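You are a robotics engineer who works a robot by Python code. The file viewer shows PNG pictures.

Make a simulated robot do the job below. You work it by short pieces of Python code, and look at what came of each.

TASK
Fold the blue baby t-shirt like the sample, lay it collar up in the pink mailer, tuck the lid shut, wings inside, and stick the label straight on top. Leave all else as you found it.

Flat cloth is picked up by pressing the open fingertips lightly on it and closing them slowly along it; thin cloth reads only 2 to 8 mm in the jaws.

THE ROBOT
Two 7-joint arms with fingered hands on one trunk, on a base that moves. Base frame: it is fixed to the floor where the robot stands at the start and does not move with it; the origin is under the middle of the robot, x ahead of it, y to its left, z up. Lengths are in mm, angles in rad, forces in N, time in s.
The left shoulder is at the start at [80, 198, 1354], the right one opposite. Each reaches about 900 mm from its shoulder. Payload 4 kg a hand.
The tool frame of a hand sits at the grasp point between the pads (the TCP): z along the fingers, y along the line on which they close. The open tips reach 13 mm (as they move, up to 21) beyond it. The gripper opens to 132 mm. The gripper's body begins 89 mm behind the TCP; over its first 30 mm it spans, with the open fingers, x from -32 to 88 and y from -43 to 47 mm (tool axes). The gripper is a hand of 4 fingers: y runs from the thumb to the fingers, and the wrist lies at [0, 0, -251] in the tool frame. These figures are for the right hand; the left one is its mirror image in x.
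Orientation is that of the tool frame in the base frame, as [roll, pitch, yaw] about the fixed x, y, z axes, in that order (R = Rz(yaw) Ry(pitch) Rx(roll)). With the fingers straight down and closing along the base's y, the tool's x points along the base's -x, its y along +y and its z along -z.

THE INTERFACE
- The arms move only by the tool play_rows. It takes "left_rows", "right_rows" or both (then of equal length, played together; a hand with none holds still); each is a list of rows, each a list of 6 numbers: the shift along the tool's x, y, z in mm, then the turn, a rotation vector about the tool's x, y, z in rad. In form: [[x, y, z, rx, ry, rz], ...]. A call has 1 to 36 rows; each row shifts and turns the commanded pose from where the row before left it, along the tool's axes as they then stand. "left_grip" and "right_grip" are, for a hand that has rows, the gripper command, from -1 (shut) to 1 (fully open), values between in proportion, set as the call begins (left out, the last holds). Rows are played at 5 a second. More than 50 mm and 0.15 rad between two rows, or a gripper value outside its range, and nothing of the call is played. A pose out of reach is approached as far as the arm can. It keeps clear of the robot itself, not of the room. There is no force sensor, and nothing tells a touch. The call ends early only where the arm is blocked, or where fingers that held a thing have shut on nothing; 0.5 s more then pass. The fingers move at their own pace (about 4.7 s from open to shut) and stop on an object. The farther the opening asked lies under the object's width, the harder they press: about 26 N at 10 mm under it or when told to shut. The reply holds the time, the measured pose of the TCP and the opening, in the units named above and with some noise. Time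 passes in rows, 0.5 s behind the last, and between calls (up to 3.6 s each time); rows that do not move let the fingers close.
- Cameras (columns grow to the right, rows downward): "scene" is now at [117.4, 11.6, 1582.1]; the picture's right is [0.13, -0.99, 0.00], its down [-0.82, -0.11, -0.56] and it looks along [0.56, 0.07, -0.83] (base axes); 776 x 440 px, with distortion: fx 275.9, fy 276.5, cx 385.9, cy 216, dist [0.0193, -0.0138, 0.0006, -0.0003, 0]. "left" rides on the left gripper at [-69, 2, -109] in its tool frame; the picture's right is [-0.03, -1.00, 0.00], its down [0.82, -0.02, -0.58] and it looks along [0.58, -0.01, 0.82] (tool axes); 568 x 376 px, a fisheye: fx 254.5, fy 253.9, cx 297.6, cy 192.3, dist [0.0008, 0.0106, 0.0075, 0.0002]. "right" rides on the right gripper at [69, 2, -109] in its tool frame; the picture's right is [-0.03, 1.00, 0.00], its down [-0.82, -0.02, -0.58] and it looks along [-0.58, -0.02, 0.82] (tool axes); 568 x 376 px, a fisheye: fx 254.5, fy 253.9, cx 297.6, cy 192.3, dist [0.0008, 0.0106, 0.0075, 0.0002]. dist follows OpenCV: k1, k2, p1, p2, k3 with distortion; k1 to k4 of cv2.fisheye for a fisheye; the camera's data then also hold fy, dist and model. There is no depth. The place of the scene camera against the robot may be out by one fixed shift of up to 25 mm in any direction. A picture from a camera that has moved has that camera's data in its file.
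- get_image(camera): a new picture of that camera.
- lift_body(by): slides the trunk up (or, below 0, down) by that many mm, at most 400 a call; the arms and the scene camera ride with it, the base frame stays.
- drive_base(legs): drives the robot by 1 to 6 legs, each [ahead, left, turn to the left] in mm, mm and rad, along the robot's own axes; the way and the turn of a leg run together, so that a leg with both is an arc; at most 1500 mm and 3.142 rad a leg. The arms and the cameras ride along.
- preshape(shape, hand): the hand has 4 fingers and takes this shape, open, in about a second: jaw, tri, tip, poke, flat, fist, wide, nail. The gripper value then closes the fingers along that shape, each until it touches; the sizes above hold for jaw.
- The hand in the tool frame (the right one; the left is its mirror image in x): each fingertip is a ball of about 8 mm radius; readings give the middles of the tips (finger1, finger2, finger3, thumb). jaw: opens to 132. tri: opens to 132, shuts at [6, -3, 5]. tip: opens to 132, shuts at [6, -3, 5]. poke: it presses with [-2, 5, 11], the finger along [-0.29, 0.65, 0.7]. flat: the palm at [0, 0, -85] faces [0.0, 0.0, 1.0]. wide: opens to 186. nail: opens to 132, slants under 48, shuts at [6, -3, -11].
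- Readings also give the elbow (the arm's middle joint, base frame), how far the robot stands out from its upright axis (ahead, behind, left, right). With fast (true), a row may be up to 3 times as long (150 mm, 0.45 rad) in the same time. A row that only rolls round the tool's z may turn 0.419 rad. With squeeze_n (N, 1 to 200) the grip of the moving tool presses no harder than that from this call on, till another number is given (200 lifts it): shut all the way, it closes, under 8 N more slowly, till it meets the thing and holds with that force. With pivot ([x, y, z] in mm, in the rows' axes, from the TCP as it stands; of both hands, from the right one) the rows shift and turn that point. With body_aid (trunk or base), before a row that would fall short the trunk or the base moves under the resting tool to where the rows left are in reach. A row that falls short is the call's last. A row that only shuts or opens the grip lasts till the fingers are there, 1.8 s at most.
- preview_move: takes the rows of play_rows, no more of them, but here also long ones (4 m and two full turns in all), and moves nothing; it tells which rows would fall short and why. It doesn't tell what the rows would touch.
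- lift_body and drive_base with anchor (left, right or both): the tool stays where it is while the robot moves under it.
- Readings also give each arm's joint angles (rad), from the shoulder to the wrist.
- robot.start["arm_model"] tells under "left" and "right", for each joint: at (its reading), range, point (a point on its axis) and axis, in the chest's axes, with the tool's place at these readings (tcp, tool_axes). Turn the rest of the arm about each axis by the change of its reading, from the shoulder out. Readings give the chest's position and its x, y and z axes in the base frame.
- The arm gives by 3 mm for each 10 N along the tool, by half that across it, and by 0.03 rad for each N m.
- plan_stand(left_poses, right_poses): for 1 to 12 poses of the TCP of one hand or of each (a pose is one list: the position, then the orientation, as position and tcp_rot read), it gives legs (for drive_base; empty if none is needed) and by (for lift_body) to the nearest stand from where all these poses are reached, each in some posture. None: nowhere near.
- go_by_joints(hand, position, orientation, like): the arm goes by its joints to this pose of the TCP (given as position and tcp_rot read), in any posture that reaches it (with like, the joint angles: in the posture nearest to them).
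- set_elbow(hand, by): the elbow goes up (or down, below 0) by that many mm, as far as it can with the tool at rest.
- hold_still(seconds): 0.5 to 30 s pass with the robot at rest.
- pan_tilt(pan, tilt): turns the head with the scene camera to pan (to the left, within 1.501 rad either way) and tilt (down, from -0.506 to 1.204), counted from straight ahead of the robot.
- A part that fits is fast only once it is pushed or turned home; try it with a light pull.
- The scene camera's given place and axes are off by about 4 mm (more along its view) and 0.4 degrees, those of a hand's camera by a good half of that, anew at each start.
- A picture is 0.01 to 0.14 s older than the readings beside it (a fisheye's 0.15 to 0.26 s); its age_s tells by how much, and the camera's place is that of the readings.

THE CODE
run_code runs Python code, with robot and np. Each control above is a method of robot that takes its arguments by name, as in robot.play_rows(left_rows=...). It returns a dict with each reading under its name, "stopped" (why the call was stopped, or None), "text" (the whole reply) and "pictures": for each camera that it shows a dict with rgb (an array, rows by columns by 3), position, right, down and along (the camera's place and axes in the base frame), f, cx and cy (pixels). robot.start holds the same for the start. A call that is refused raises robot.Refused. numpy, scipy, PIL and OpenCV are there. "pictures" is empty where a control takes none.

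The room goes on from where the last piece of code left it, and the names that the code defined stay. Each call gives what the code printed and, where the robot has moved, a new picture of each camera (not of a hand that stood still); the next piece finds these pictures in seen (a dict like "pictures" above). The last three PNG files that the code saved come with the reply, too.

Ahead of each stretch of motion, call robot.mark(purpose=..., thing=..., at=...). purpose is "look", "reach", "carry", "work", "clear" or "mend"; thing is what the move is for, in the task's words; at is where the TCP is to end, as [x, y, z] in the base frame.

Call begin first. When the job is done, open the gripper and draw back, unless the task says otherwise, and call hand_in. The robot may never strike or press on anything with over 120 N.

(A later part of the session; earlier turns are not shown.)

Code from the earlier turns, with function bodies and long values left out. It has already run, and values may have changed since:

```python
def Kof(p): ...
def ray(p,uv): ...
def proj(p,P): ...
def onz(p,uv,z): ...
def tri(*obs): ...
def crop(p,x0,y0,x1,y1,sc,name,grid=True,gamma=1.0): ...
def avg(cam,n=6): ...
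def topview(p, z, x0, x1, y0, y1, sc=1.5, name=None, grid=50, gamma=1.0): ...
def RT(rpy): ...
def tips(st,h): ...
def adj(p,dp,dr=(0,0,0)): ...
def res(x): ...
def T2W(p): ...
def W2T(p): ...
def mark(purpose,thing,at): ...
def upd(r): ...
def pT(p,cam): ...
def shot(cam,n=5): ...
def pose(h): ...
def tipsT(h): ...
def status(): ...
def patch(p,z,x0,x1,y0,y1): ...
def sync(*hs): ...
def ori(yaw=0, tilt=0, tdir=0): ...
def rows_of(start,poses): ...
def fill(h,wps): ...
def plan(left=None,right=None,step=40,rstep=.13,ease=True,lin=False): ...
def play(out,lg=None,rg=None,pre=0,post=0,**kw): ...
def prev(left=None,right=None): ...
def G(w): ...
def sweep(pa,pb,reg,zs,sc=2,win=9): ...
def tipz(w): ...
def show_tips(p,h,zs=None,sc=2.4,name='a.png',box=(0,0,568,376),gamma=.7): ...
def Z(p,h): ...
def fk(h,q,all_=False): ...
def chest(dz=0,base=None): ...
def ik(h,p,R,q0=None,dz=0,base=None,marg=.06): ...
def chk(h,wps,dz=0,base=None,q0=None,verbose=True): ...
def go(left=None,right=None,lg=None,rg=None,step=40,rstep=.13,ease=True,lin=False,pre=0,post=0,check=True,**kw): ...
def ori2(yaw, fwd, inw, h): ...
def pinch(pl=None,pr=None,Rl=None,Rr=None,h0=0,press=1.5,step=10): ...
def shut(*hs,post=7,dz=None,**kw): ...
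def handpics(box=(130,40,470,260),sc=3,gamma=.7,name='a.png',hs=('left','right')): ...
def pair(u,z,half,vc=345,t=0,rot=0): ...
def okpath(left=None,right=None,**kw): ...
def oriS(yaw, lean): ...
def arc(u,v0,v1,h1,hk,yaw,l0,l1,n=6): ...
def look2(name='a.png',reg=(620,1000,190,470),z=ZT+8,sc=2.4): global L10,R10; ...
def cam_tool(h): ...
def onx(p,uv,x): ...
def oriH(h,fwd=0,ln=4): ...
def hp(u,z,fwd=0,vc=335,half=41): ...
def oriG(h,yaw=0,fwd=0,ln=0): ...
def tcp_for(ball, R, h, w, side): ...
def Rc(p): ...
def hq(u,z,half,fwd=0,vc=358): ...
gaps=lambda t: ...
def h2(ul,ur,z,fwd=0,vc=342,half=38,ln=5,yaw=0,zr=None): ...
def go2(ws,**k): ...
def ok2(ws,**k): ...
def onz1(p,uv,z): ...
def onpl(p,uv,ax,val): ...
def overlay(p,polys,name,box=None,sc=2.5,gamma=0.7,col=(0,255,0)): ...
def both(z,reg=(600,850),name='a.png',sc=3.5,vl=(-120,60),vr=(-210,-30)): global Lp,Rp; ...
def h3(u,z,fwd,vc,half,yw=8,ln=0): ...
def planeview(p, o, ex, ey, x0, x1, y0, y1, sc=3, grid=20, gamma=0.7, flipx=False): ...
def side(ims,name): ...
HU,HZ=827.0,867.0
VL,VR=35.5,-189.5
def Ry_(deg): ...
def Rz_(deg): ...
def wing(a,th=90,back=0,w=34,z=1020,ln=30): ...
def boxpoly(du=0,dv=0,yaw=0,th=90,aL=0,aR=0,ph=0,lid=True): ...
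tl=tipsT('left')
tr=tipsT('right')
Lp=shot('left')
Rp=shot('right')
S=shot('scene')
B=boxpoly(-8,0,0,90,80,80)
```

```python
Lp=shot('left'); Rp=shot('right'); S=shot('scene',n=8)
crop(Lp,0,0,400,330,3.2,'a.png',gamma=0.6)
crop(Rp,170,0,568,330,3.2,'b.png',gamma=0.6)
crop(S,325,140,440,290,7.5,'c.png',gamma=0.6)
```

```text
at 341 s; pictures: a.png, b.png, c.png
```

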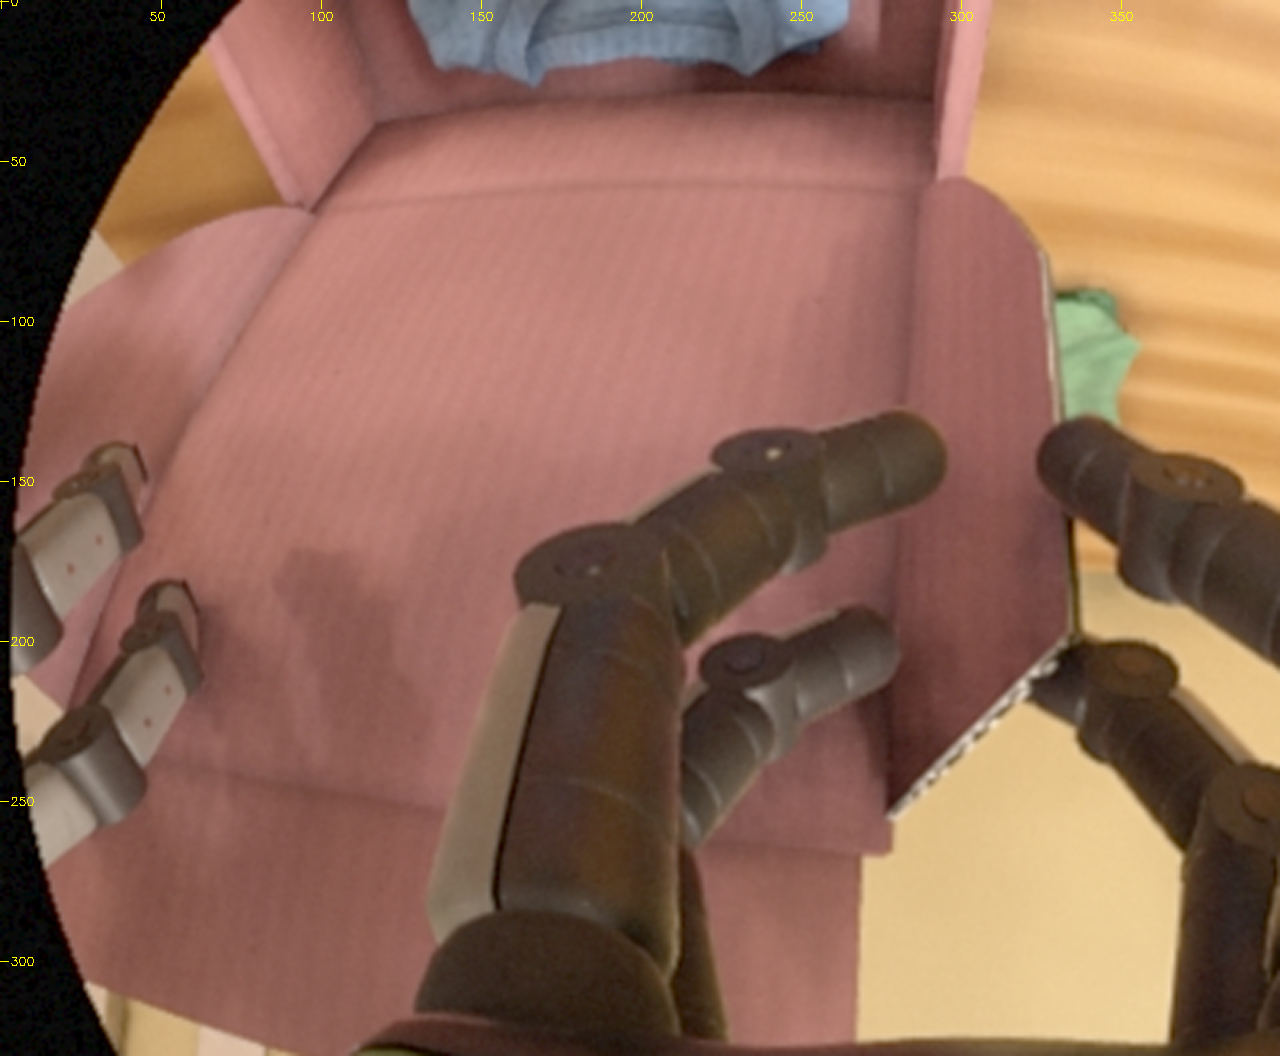

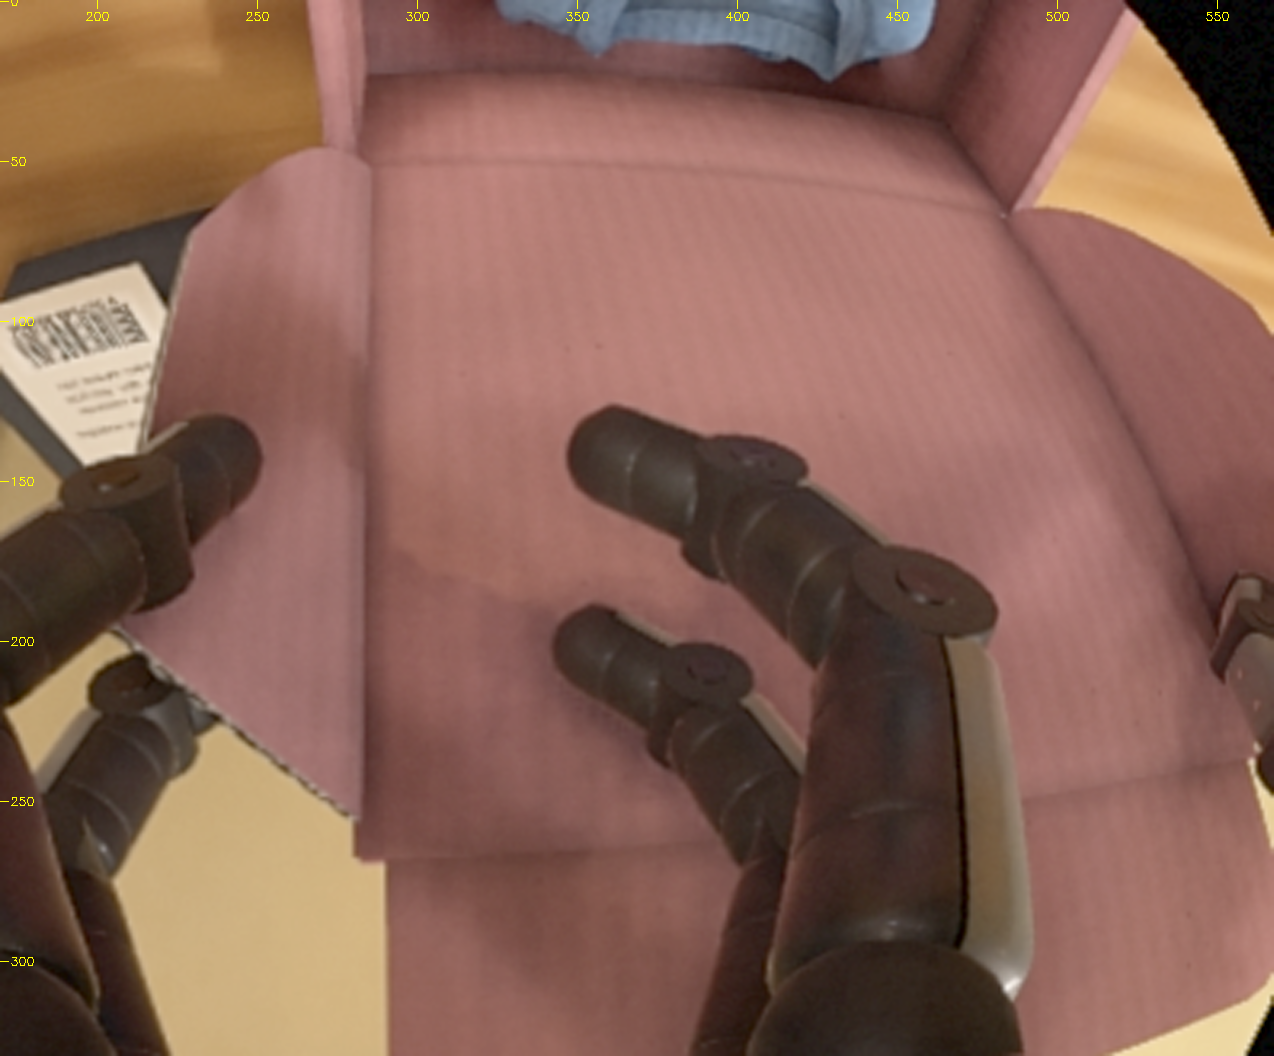

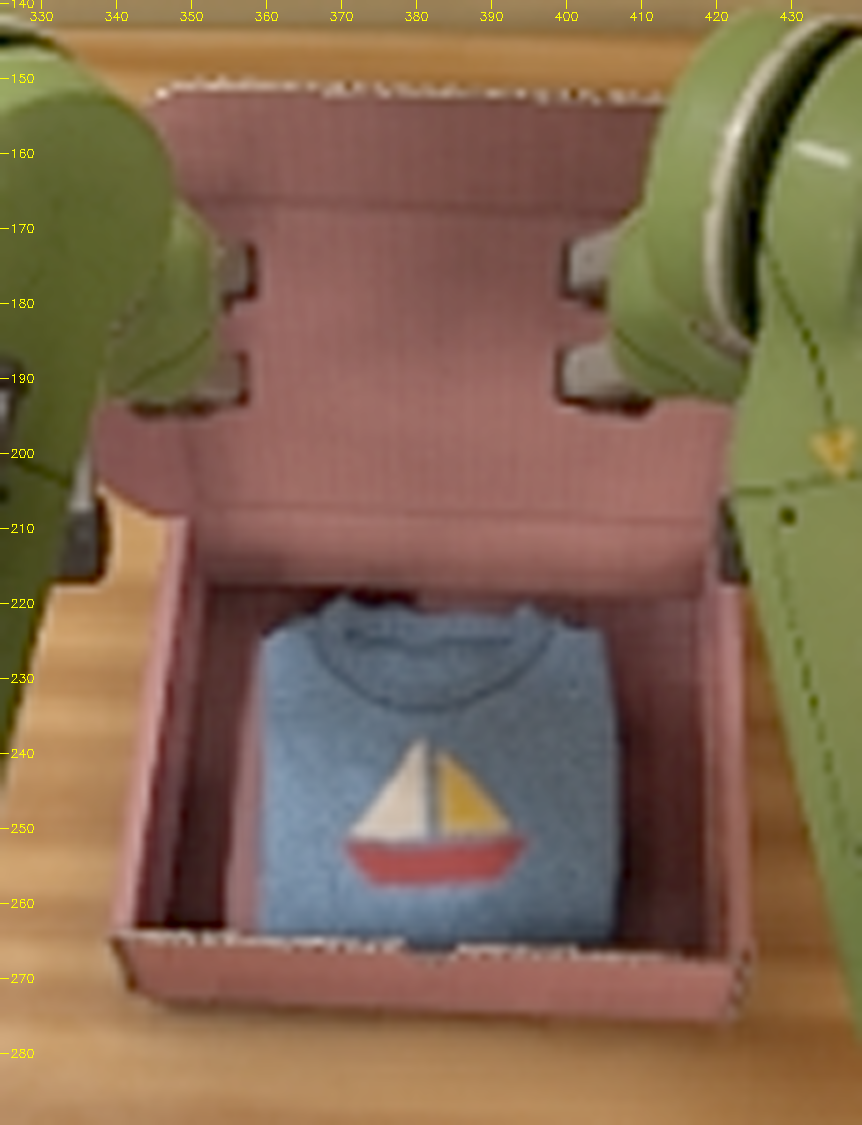

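```python
from scipy.optimize import least_squares
def mpt(name,P):
    du,dv,yaw,th,aL,aR,ph=P
    d=np.array([-np.cos(np.radians(th)),0,np.sin(np.radians(th))]); n=np.array([-np.sin(np.radians(th)),0,-np.cos(np.radians(th))])
    H=lambda v,s:np.array([828.5,v,867])+s*d
    k=name[0]
    if k=='box': p=np.array(name[1],float)
    elif k=='lid': p=H(name[1],name[2])
    elif k=='wL': p=H(VL,name[1])+name[2]*(np.array([0,1,0])*np.cos(np.radians(aL))+n*np.sin(np.radians(aL)))
    elif k=='wR': p=H(VR,name[1])+name[2]*(np.array([0,-1,0])*np.cos(np.radians(aR))+n*np.sin(np.radians(aR)))
    elif k=='flap': p=H(name[1],197)+name[2]*(d*np.cos(np.radians(ph))+n*np.sin(np.radians(ph)))
    c=np.array([727,-77,0.]); return c+Rz_(yaw)@(p-c)+np.array([du,dv,0])
def fitbox(obs,P0,free):
    P0=np.array(P0,float)
    def res(x):
        P=P0.copy(); P[free]=x
        return np.concatenate([np.array(proj(p,mpt(nm,P)[None])).reshape(-1)-np.array(uv) for p,uv,nm in obs])
    r=least_squares(res,P0[free]); P=P0.copy(); P[free]=r.x
    print('P',P.round(1),'res',res(r.x).reshape(-1,2).round(1).tolist()); return P
print('lidTL',tri((Lp,(278,266)),(Rp,(561,237))))
print('hingeL',tri((Lp,(287,60)),(Rp,(484,67))),'hingeR',tri((Lp,(98,66)),(Rp,(286,52))))
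print('floorBL',tri((Lp,(292,31)),(Rp,(464,38))),'floorBR',tri((Lp,(117,39)),(Rp,(284,24))))
print('wingL85',tri((Lp,(326,79)),(Rp,(561,94))),'wingR85',tri((Rp,(229,73)),(Lp,(20,97))))
obs=[(Lp,(278,266),('lid',36.5,197)),(Rp,(561,237),('lid',36.5,197)),(Rp,(281,268),('lid',-190.5,197)),
(Lp,(287,60),('lid',VL,0)),(Rp,(484,67),('lid',VL,0)),(Lp,(98,66),('lid',VR,0)),(Rp,(286,52),('lid',VR,0)),
(Lp,(326,79),('wL',85,53)),(Lp,(336,198),('wL',174,53)),(Rp,(229,73),('wR',85,53)),(Rp,(205,194),('wR',174,53))]
P=fitbox(obs,[-2,-10,-2,90,50,45,0],[0,1,2,3,4,5])
overlay(S,boxpoly(*P),'b.png',box=(325,140,440,290),sc=7)
```

```text
lidTL (array([ 828. ,   25.4, 1064.3]), [2.532523649632024, 1.9018216740989493])
hingeL (array([828. ,  24.3, 869.3]), [0.5202114960922511, 0.4218529997058992]) hingeR (array([ 821.6, -198.6,  865.5]), [0.18784964459939502, 0.2377406061470152])
floorBL (array([828.7,  27.5, 806.6]), [0.2126370218667429, 0.14512473078344265]) floorBR (array([ 820.5, -201.9,  807.3]), [0.7086960306077263, 0.7861122901527884])
wingL85 (array([782.4,  51.1, 951.5]), [1.2726409381101884, 0.918656853403147]) wingR85 (array([ 778.6, -230.4,  949.1]), [0.824949642191982, 0.6000704710901483])
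P [-1.8 -5.8 -2.3 88.6 64.  54.4  0. ] res [[2.2, 1.8], [1.8, -3.0], [-2.6, -3.4], [1.4, 0.7], [-1.2, 1.3], [-0.7, 1.4], [-0.6, 1.1], [-0.3, -2.0], [-0.0, 3.5], [1.6, -1.1], [-1.3, 1.9]]
at 341 s; pictures: b.png
```

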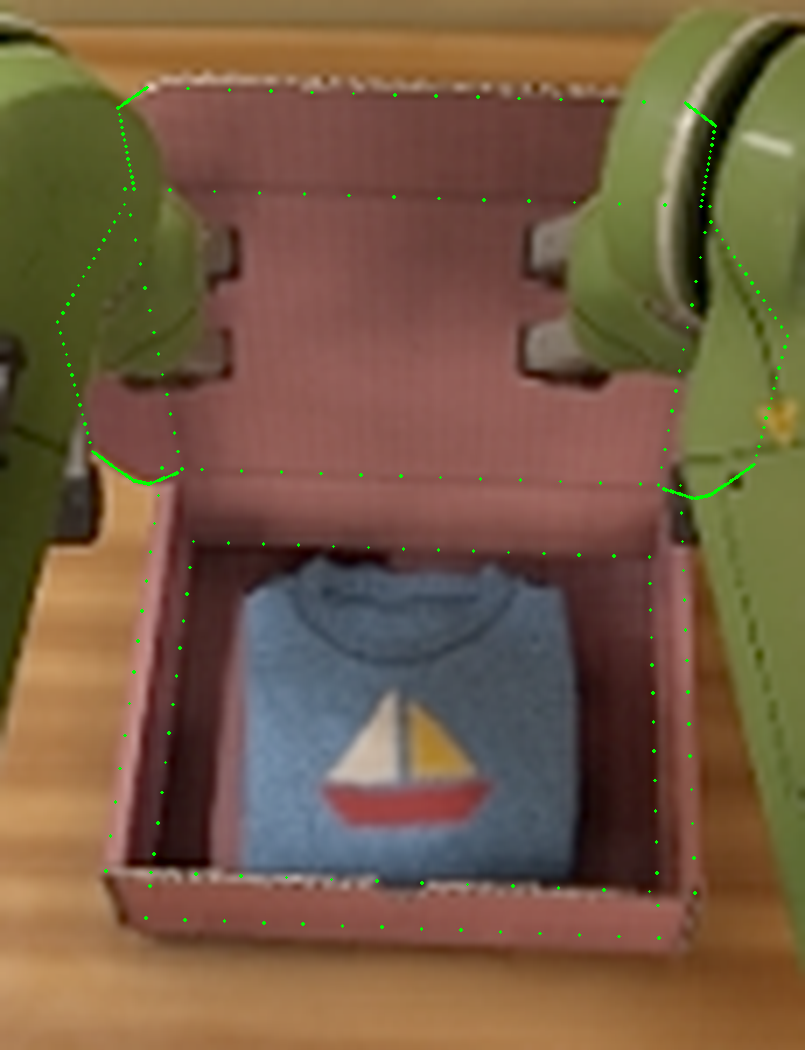

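```python
CU,CVL,CVR=824.0,30.5,-194.5
def wb(x,y,a,ln,g,s=158,th=90,cu=None):
    # pose from upper outer ball at x (from lid plane), y (outward of crease), s along the lid
    cu=CU if cu is None else cu
    out=[]
    for h,sg,vc in (('left',1,CVL),('right',-1,CVR)):
        R=Rz_(sg*a)@oriH(h,0,ln)
        b=np.array([cu-x,vc+sg*y,HZ+s])
        p=b-R@np.array([sg*18,-(g/2+8),4.6])
        Q=Ry_(-(90-th)); c=np.array([cu,0,HZ])
        out.append((c+Q@(p-c),Q@R))
    return tuple(out)
s1=[wb(21,24,98,25,56,161),wb(30.5,22,106,18,60,160)]
for w in s1+[wb(30.5,8,106,18,60,160)]: print(w[0][0],w[1][0])
print(ok2(s1+[wb(30.5,8,106,18,60,160)]))
low=[wb(30.5,9,91,15,1,160,t) for t in (90,80,70,60,50,40,34,30)]
print(ok2(s1+[wb(30.5,8,106,18,60,160)]+low))
```

```text
[ 789.9   16.3 1024.6] [ 789.9 -180.3 1024.6]
[ 786.2   10.9 1025.8] [ 786.2 -174.9 1025.8]
[ 786.2   -3.1 1025.8] [ 786.2 -160.9 1025.8]
(True, 'every row is in reach\nleft fingertips at the last pose, as now bent (base frame): [[765.0, -96.0, 1017.0], [800.0, -98.0, 1028.0], [795.0, -69.0, 1028.0], [760.0, -68.0, 1017.0]]\nright fingertips at the last pose, as now bent (base frame): [[761.0, -206.0, 1016.0], [793.0, -218.0, 1028.0], [769.0, -277.0, 1028.0], [737.0, -263.0, 1016.0]]')
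(True, 'every row is in reach\nleft fingertips at the last pose, as now bent (base frame): [[656.0, -47.0, 887.0], [665.0, -55.0, 922.0], [668.0, -25.0, 922.0], [659.0, -18.0, 887.0]]\nright fingertips at the last pose, as now bent (base frame): [[640.0, -230.0, 887.0], [649.0, -231.0, 922.0], [642.0, -293.0, 921.0], [633.0, -291.0, 885.0]]')
at 341 s; pictures: scene
```

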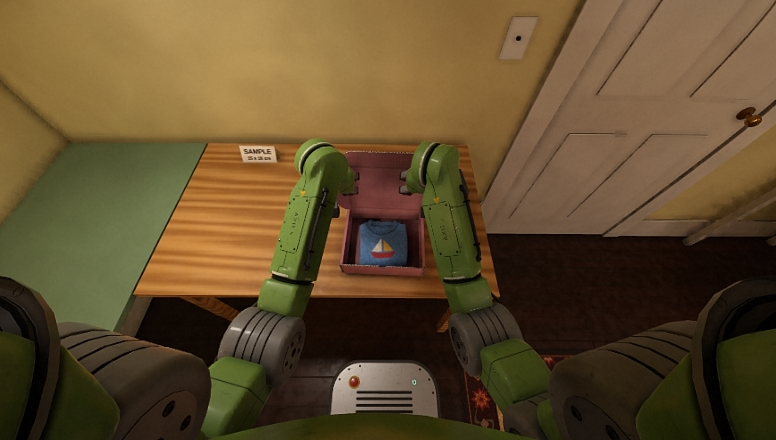

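```python
mark('mend','wings of the pink mailer lid (take them again)',(786,11,1026))
go2(s1,lg=G(60),rg=G(60),step=2.6,ease=False,pre=1,check=False)
status()
tl=tipsT('left'); tr=tipsT('right'); print(tl,tr,gaps(tl),gaps(tr))
Lp=shot('left'); Rp=shot('right'); S=shot('scene')
B=boxpoly(-4,-5,0,90,68,68)
side([overlay(Lp,B,None,box=(120,0,470,330),sc=2.3),overlay(Rp,B,None,box=(130,0,480,330),sc=2.3)],'a.png')
overlay(S,B,'b.png',box=(300,130,470,290),sc=6)
```

```text
left [ 783.9   10.3 1026.4] err [-2.3 -0.6  0.6] rot err 0.007 w 59.7
right [ 784.7 -174.7 1026.9] err [-1.4  0.1  1.1] rot err 0.006 w 60.2
left [ 783.9   10.3 1026.4] x [0.92, 0.26, 0.31] z [0.29, 0.09, -0.95] w 59.7 jaw q [-0.29, -0.21, 1.36, 0.79, 0.52, -2.06, -0.35]
right [ 784.7 -174.7 1026.9] x [-0.91, 0.26, -0.31] z [0.3, -0.08, -0.95] w 60.2 jaw q [-0.3, -0.02, 0.92, 1.2, 2.12, 2.3, 1.25]
base [213.1 -85.7] -0.002 chest z 1390.0 t 343.9
[[ 779.5  -30.  1015.3]
 [ 812.4  -21.5 1027.4]
 [ 791.8   52.2 1026.9]
 [ 757.9   42.7 1016. ]] [[ 781.  -133.7 1016.8]
 [ 813.3 -143.5 1027. ]
 [ 791.9 -216.  1027.3]
 [ 758.3 -206.5 1016.5]] (75.8, 76.6) (76.3, 75.5)
at 344 s; pictures: scene, right, left, a.png, b.png
```

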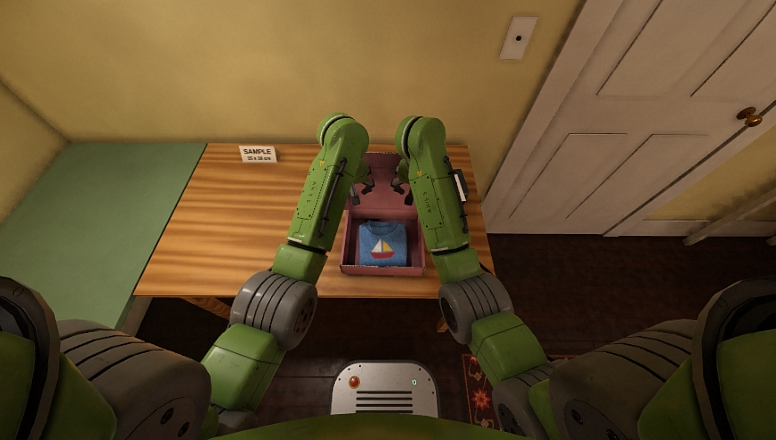

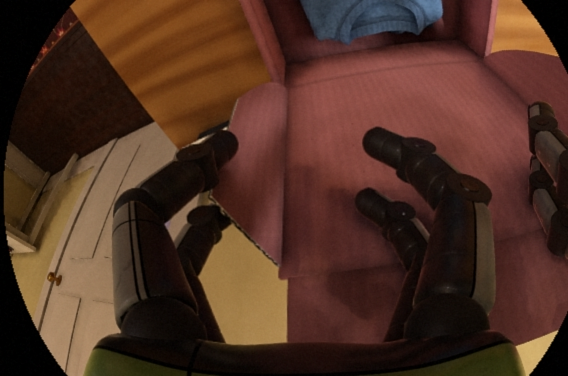

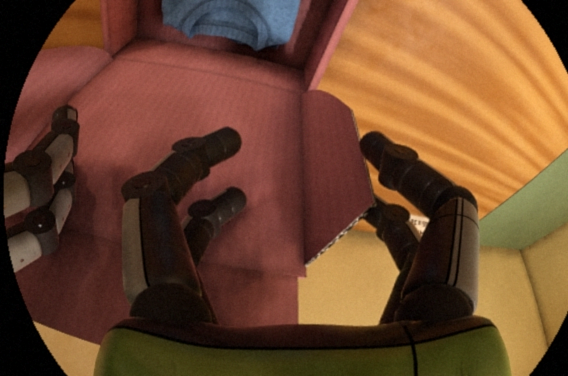

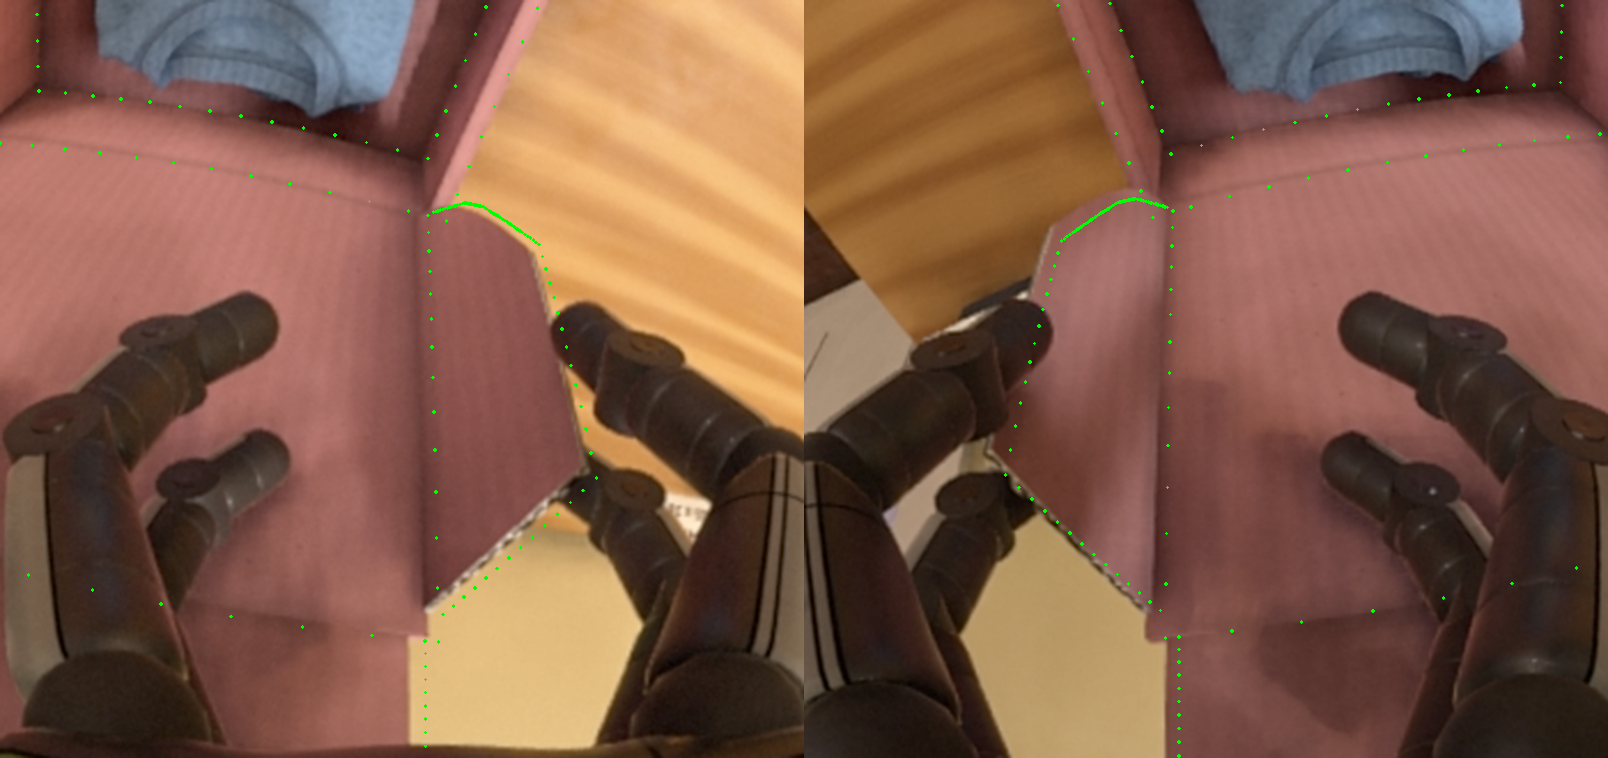

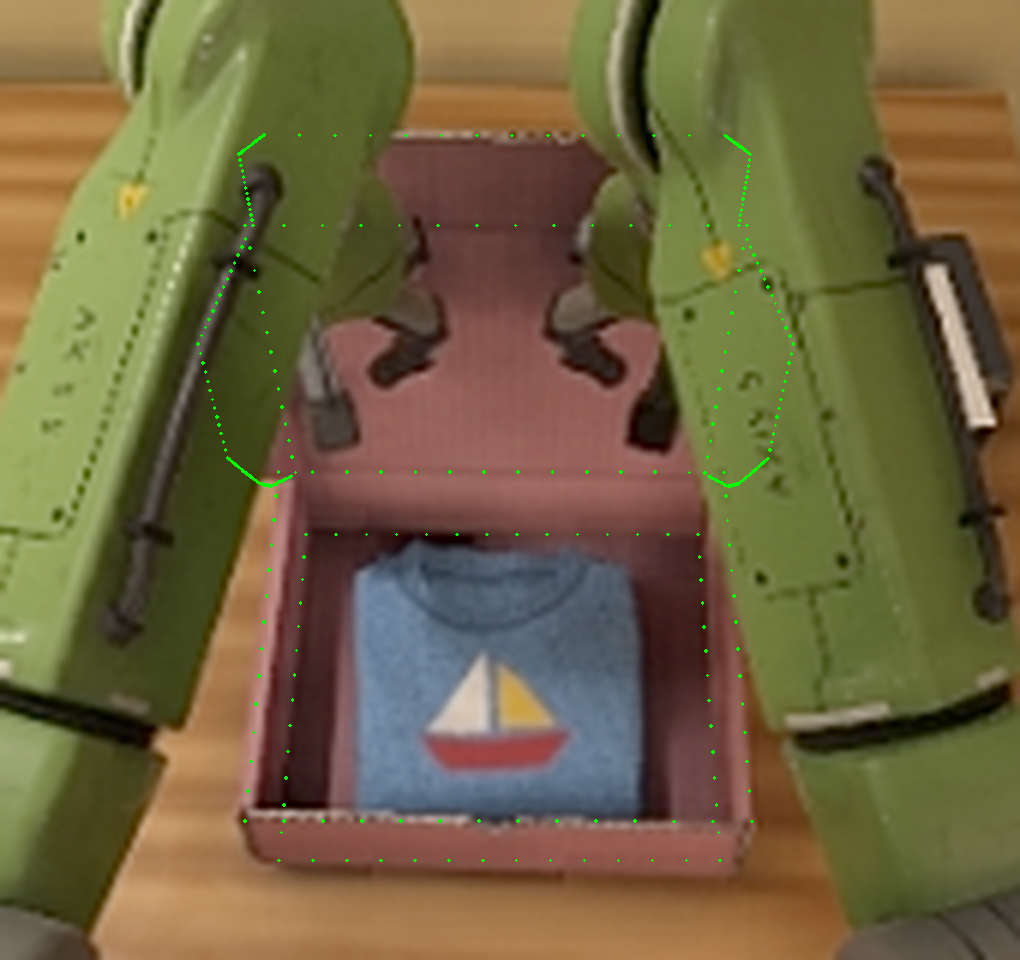

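```python
mark('work','wings of the pink mailer lid (fold in)',(786,-3,1026))
go2([wb(32,17,107.5,15,60,160),wb(32,8,107,15,60,160)],step=3.5,ease=False,check=False)
tl=tipsT('left'); tr=tipsT('right'); print(tl,tr,gaps(tl),gaps(tr))
Lp=shot('left'); Rp=shot('right'); S=shot('scene')
B=boxpoly(-5,-5,0,90,92,92)
side([overlay(Lp,B,None,box=(150,0,500,330),sc=2.3),overlay(Rp,B,None,box=(100,0,450,330),sc=2.3)],'a.png')
overlay(S,B,'b.png',box=(300,130,470,290),sc=6)
```

```text
left [ 782.7   -3.2 1027.5] err [-2.7  0.   0.7] rot err 0.009 w 60.2
right [ 784.3 -160.7 1027.9] err [-1.1  0.   1.1] rot err 0.012 w 61.0
[[ 778.7  -43.7 1017.2]
 [ 811.9  -34.4 1027.4]
 [ 789.3   40.7 1027.2]
 [ 755.4   28.4 1018.2]] [[ 781.2 -119.4 1018.5]
 [ 813.5 -129.9 1028. ]
 [ 789.7 -204.4 1027.4]
 [ 756.6 -191.7 1018.4]] (75.8, 78.4) (76.3, 78.2)
at 346 s; pictures: scene, right, left, a.png, b.png
```

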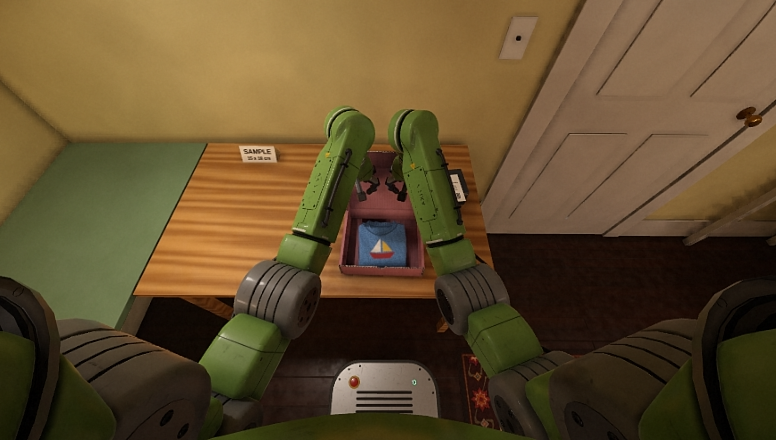

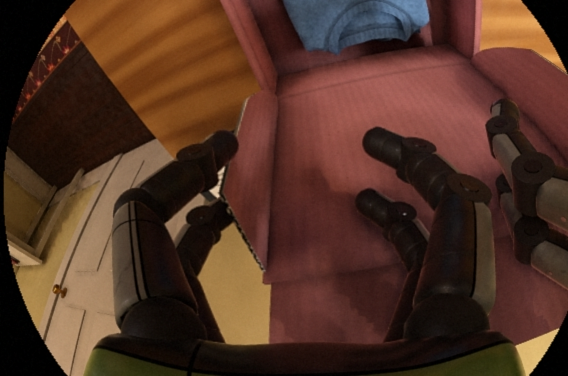

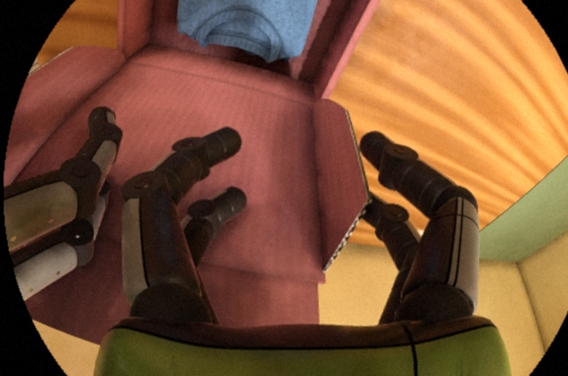

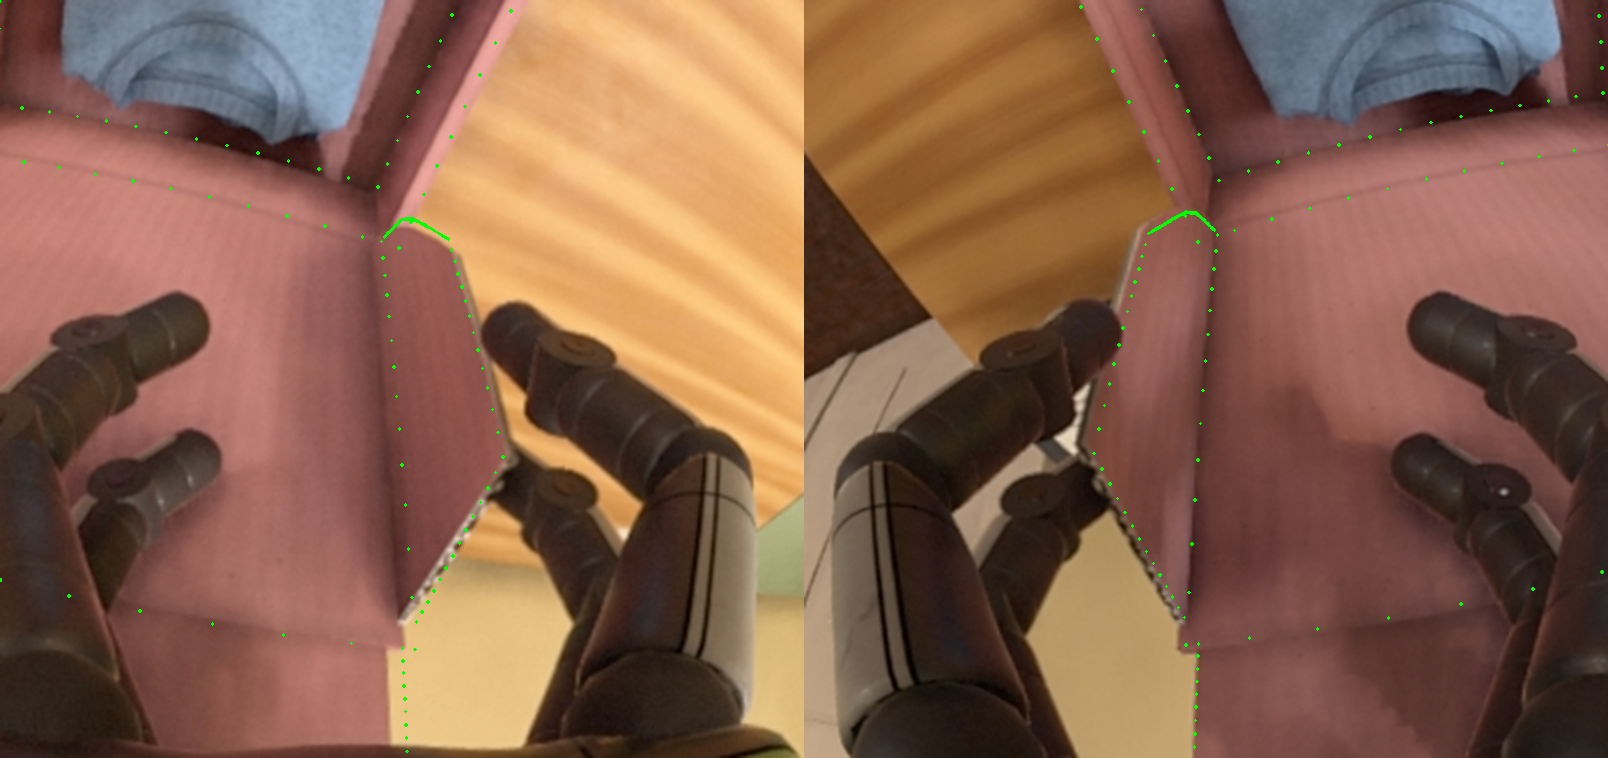

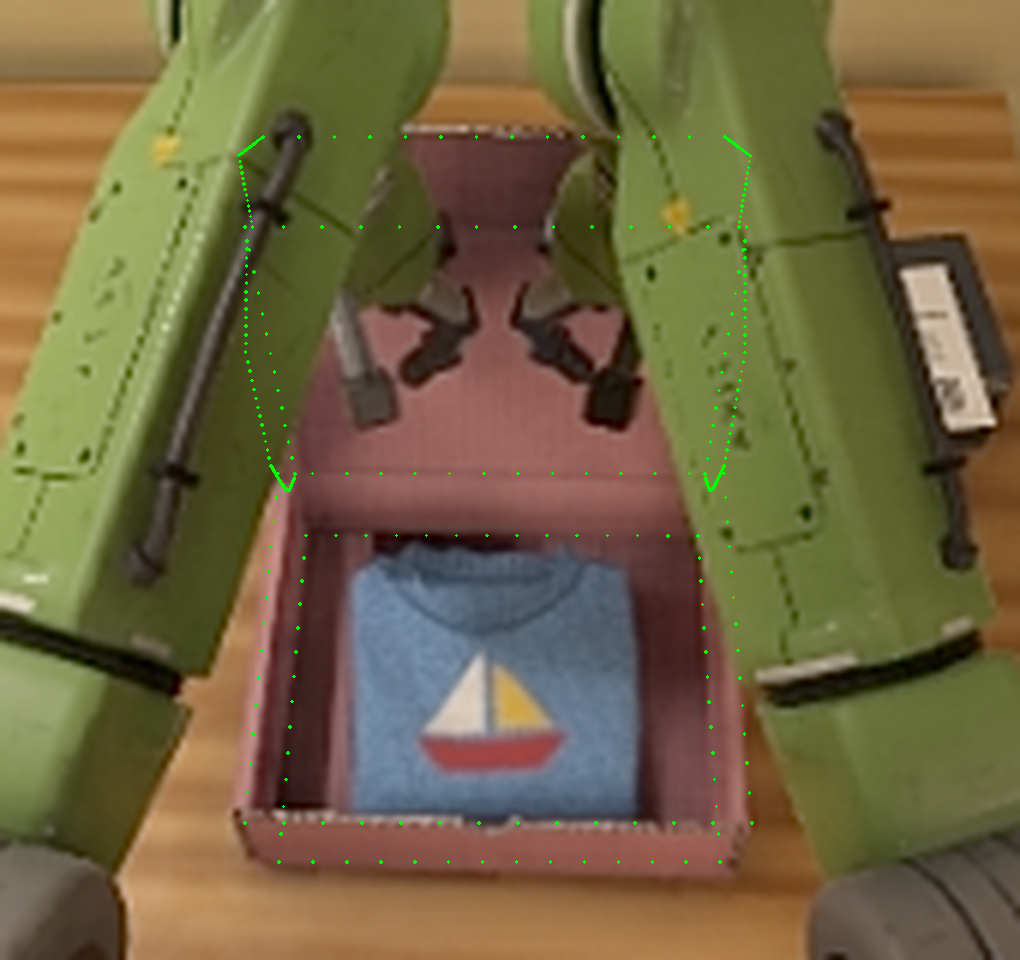

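```python
go2([wb(32,7,102,15,40,160),wb(32,6.5,97,15,20,160),wb(32.5,6,93,15,1.5,160)],lg=-1,rg=-1,step=2.9,ease=False,pre=1,post=2,check=False)
status()
tl=tipsT('left'); tr=tipsT('right'); print(tl,tr,gaps(tl),gaps(tr))
Lp=shot('left'); Rp=shot('right'); S=shot('scene')
B=boxpoly(-5,-5,0,90,95,95)
side([overlay(Lp,B,None,box=(120,0,470,330),sc=2.3),overlay(Rp,B,None,box=(130,0,480,330),sc=2.3)],'a.png')
overlay(S,B,'b.png',box=(300,130,470,290),sc=6)
```

```text
left [ 771.1   25.8 1027.1] err [-2.3 -1.   0.3] rot err 0.006 w 7.6
right [ 772.  -190.  1027.5] err [-1.4  0.8  0.7] rot err 0.010 w 4.1
left [ 771.1   25.8 1027.1] x [0.96, 0.05, 0.26] z [0.26, 0.01, -0.97] w 7.6 jaw q [-0.21, -0.27, 1.4, 0.83, 0.66, -2.11, -0.6]
right [ 772.  -190.  1027.5] x [-0.97, 0.06, -0.25] z [0.25, -0.01, -0.97] w 4.1 jaw q [-0.23, -0.08, 0.99, 1.2, 2.19, 2.35, 0.96]
base [213.1 -85.7] -0.002 chest z 1390.0 t 354.4
[[ 754.9   20.8 1020. ]
 [ 788.5   33.9 1032.7]
 [ 787.7   50.9 1028.6]
 [ 754.4   31.1 1019.4]] [[ 756.  -184.  1019. ]
 [ 787.9 -199.6 1032.6]
 [ 788.7 -212.7 1030.1]
 [ 753.9 -193.4 1018.9]] (10.3, 17.5) (9.6, 13.3)
at 356 s; pictures: scene, right, left, a.png, b.png
```

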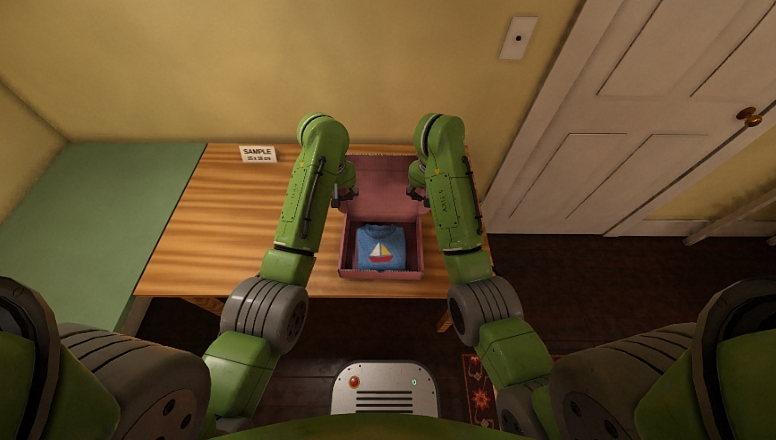

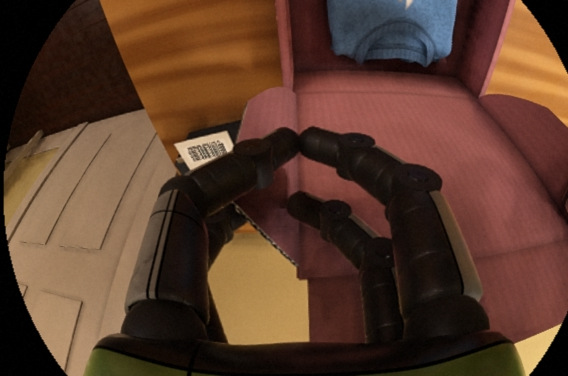

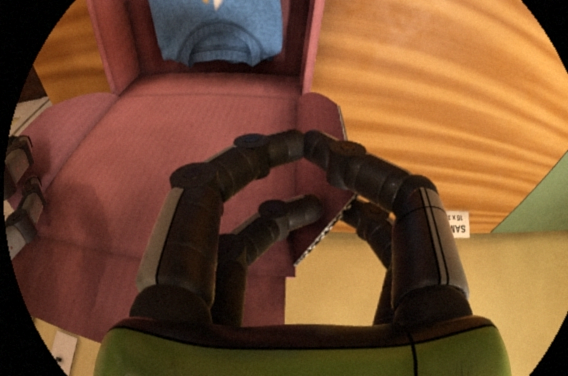

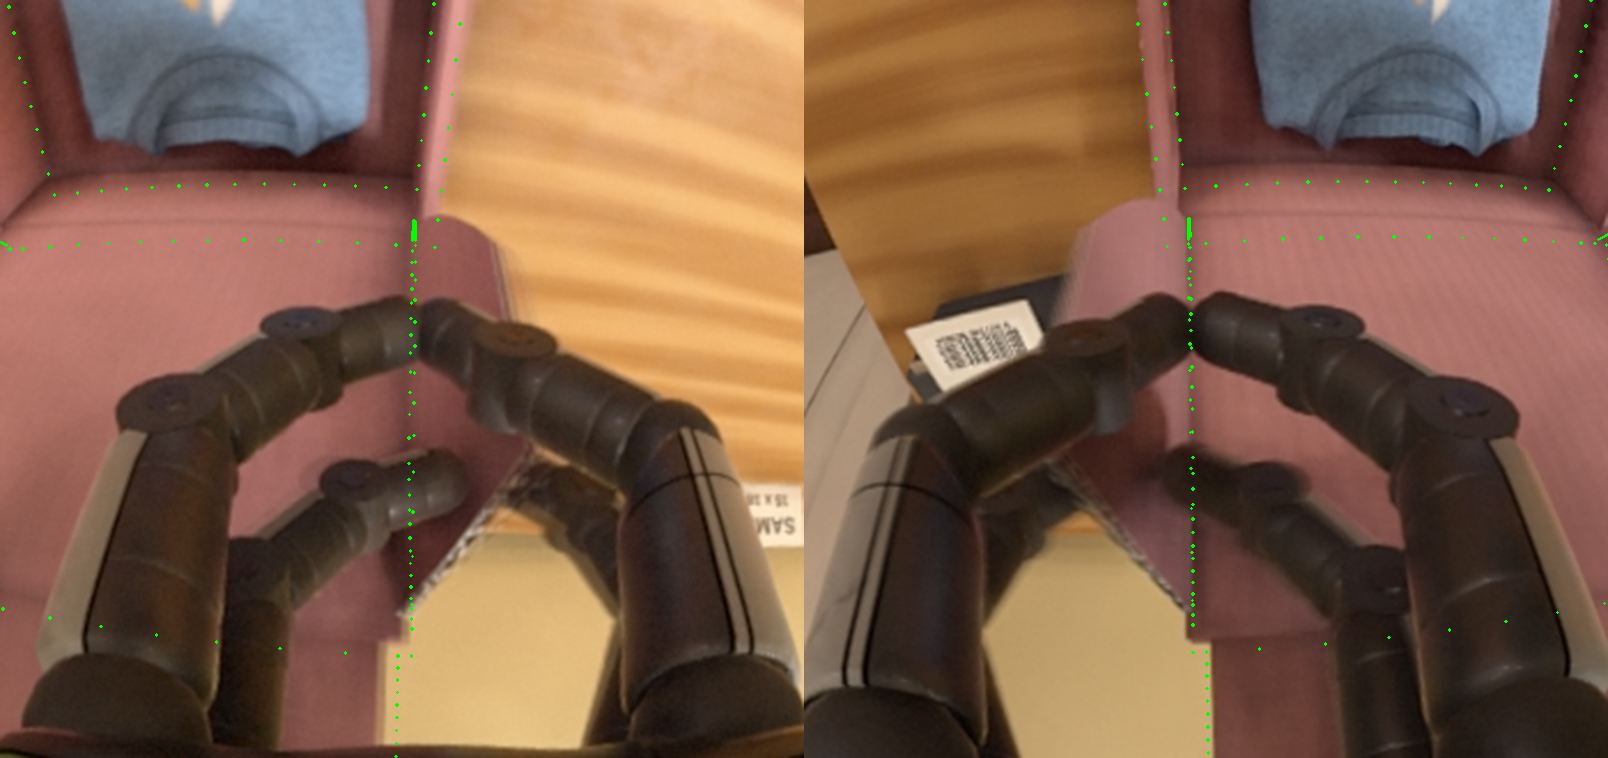

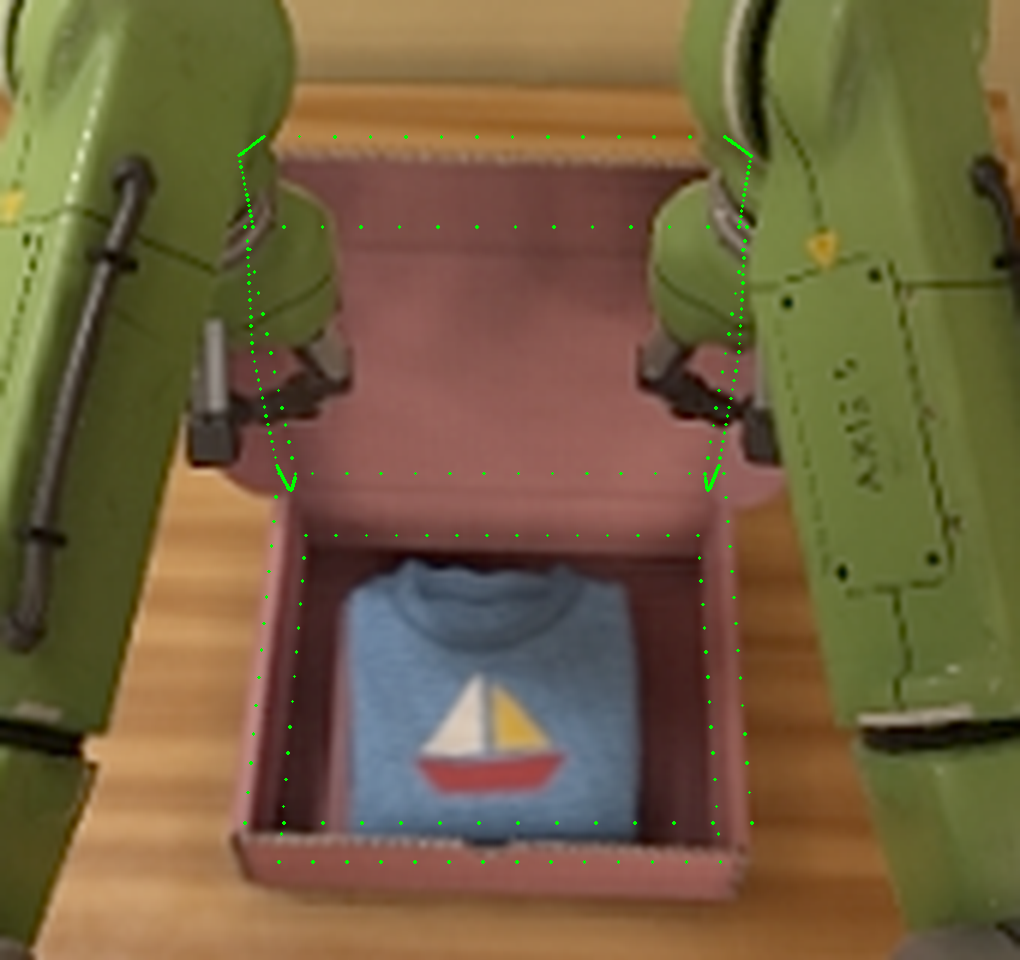

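```python
r=robot.hold_still(seconds=0.5); upd(r)
status()
tl=tipsT('left'); tr=tipsT('right'); print(tl,tr,gaps(tl),gaps(tr))
Lp=shot('left',n=1); Rp=shot('right',n=1); S=shot('scene',n=1)
crop(Lp,0,40,400,330,3,'a.png',gamma=0.6)
crop(Rp,170,40,568,330,3,'b.png',gamma=0.6)
```

```text
left [ 771.3   26.9 1027.4] x [0.96, 0.05, 0.26] z [0.26, 0.01, -0.97] w 12.4 jaw q [-0.21, -0.27, 1.4, 0.83, 0.66, -2.11, -0.61]
right [ 772.2 -190.1 1027.4] x [-0.96, 0.06, -0.26] z [0.26, -0.01, -0.97] w 7.3 jaw q [-0.23, -0.09, 0.99, 1.2, 2.2, 2.34, 0.96]
base [213.1 -85.7] -0.002 chest z 1390.0 t 358.1
[[ 754.1   22.  1020.7]
 [ 788.9   34.3 1032.2]
 [ 787.7   53.3 1028. ]
 [ 753.8   33.2 1020.7]] [[ 756.3 -186.4 1020.4]
 [ 790.  -195.7 1031.1]
 [ 788.6 -209.9 1028.9]
 [ 754.5 -195.2 1019.8]] (11.2, 19.6) (9.0, 14.4)
at 358 s; pictures: scene, a.png, b.png
```

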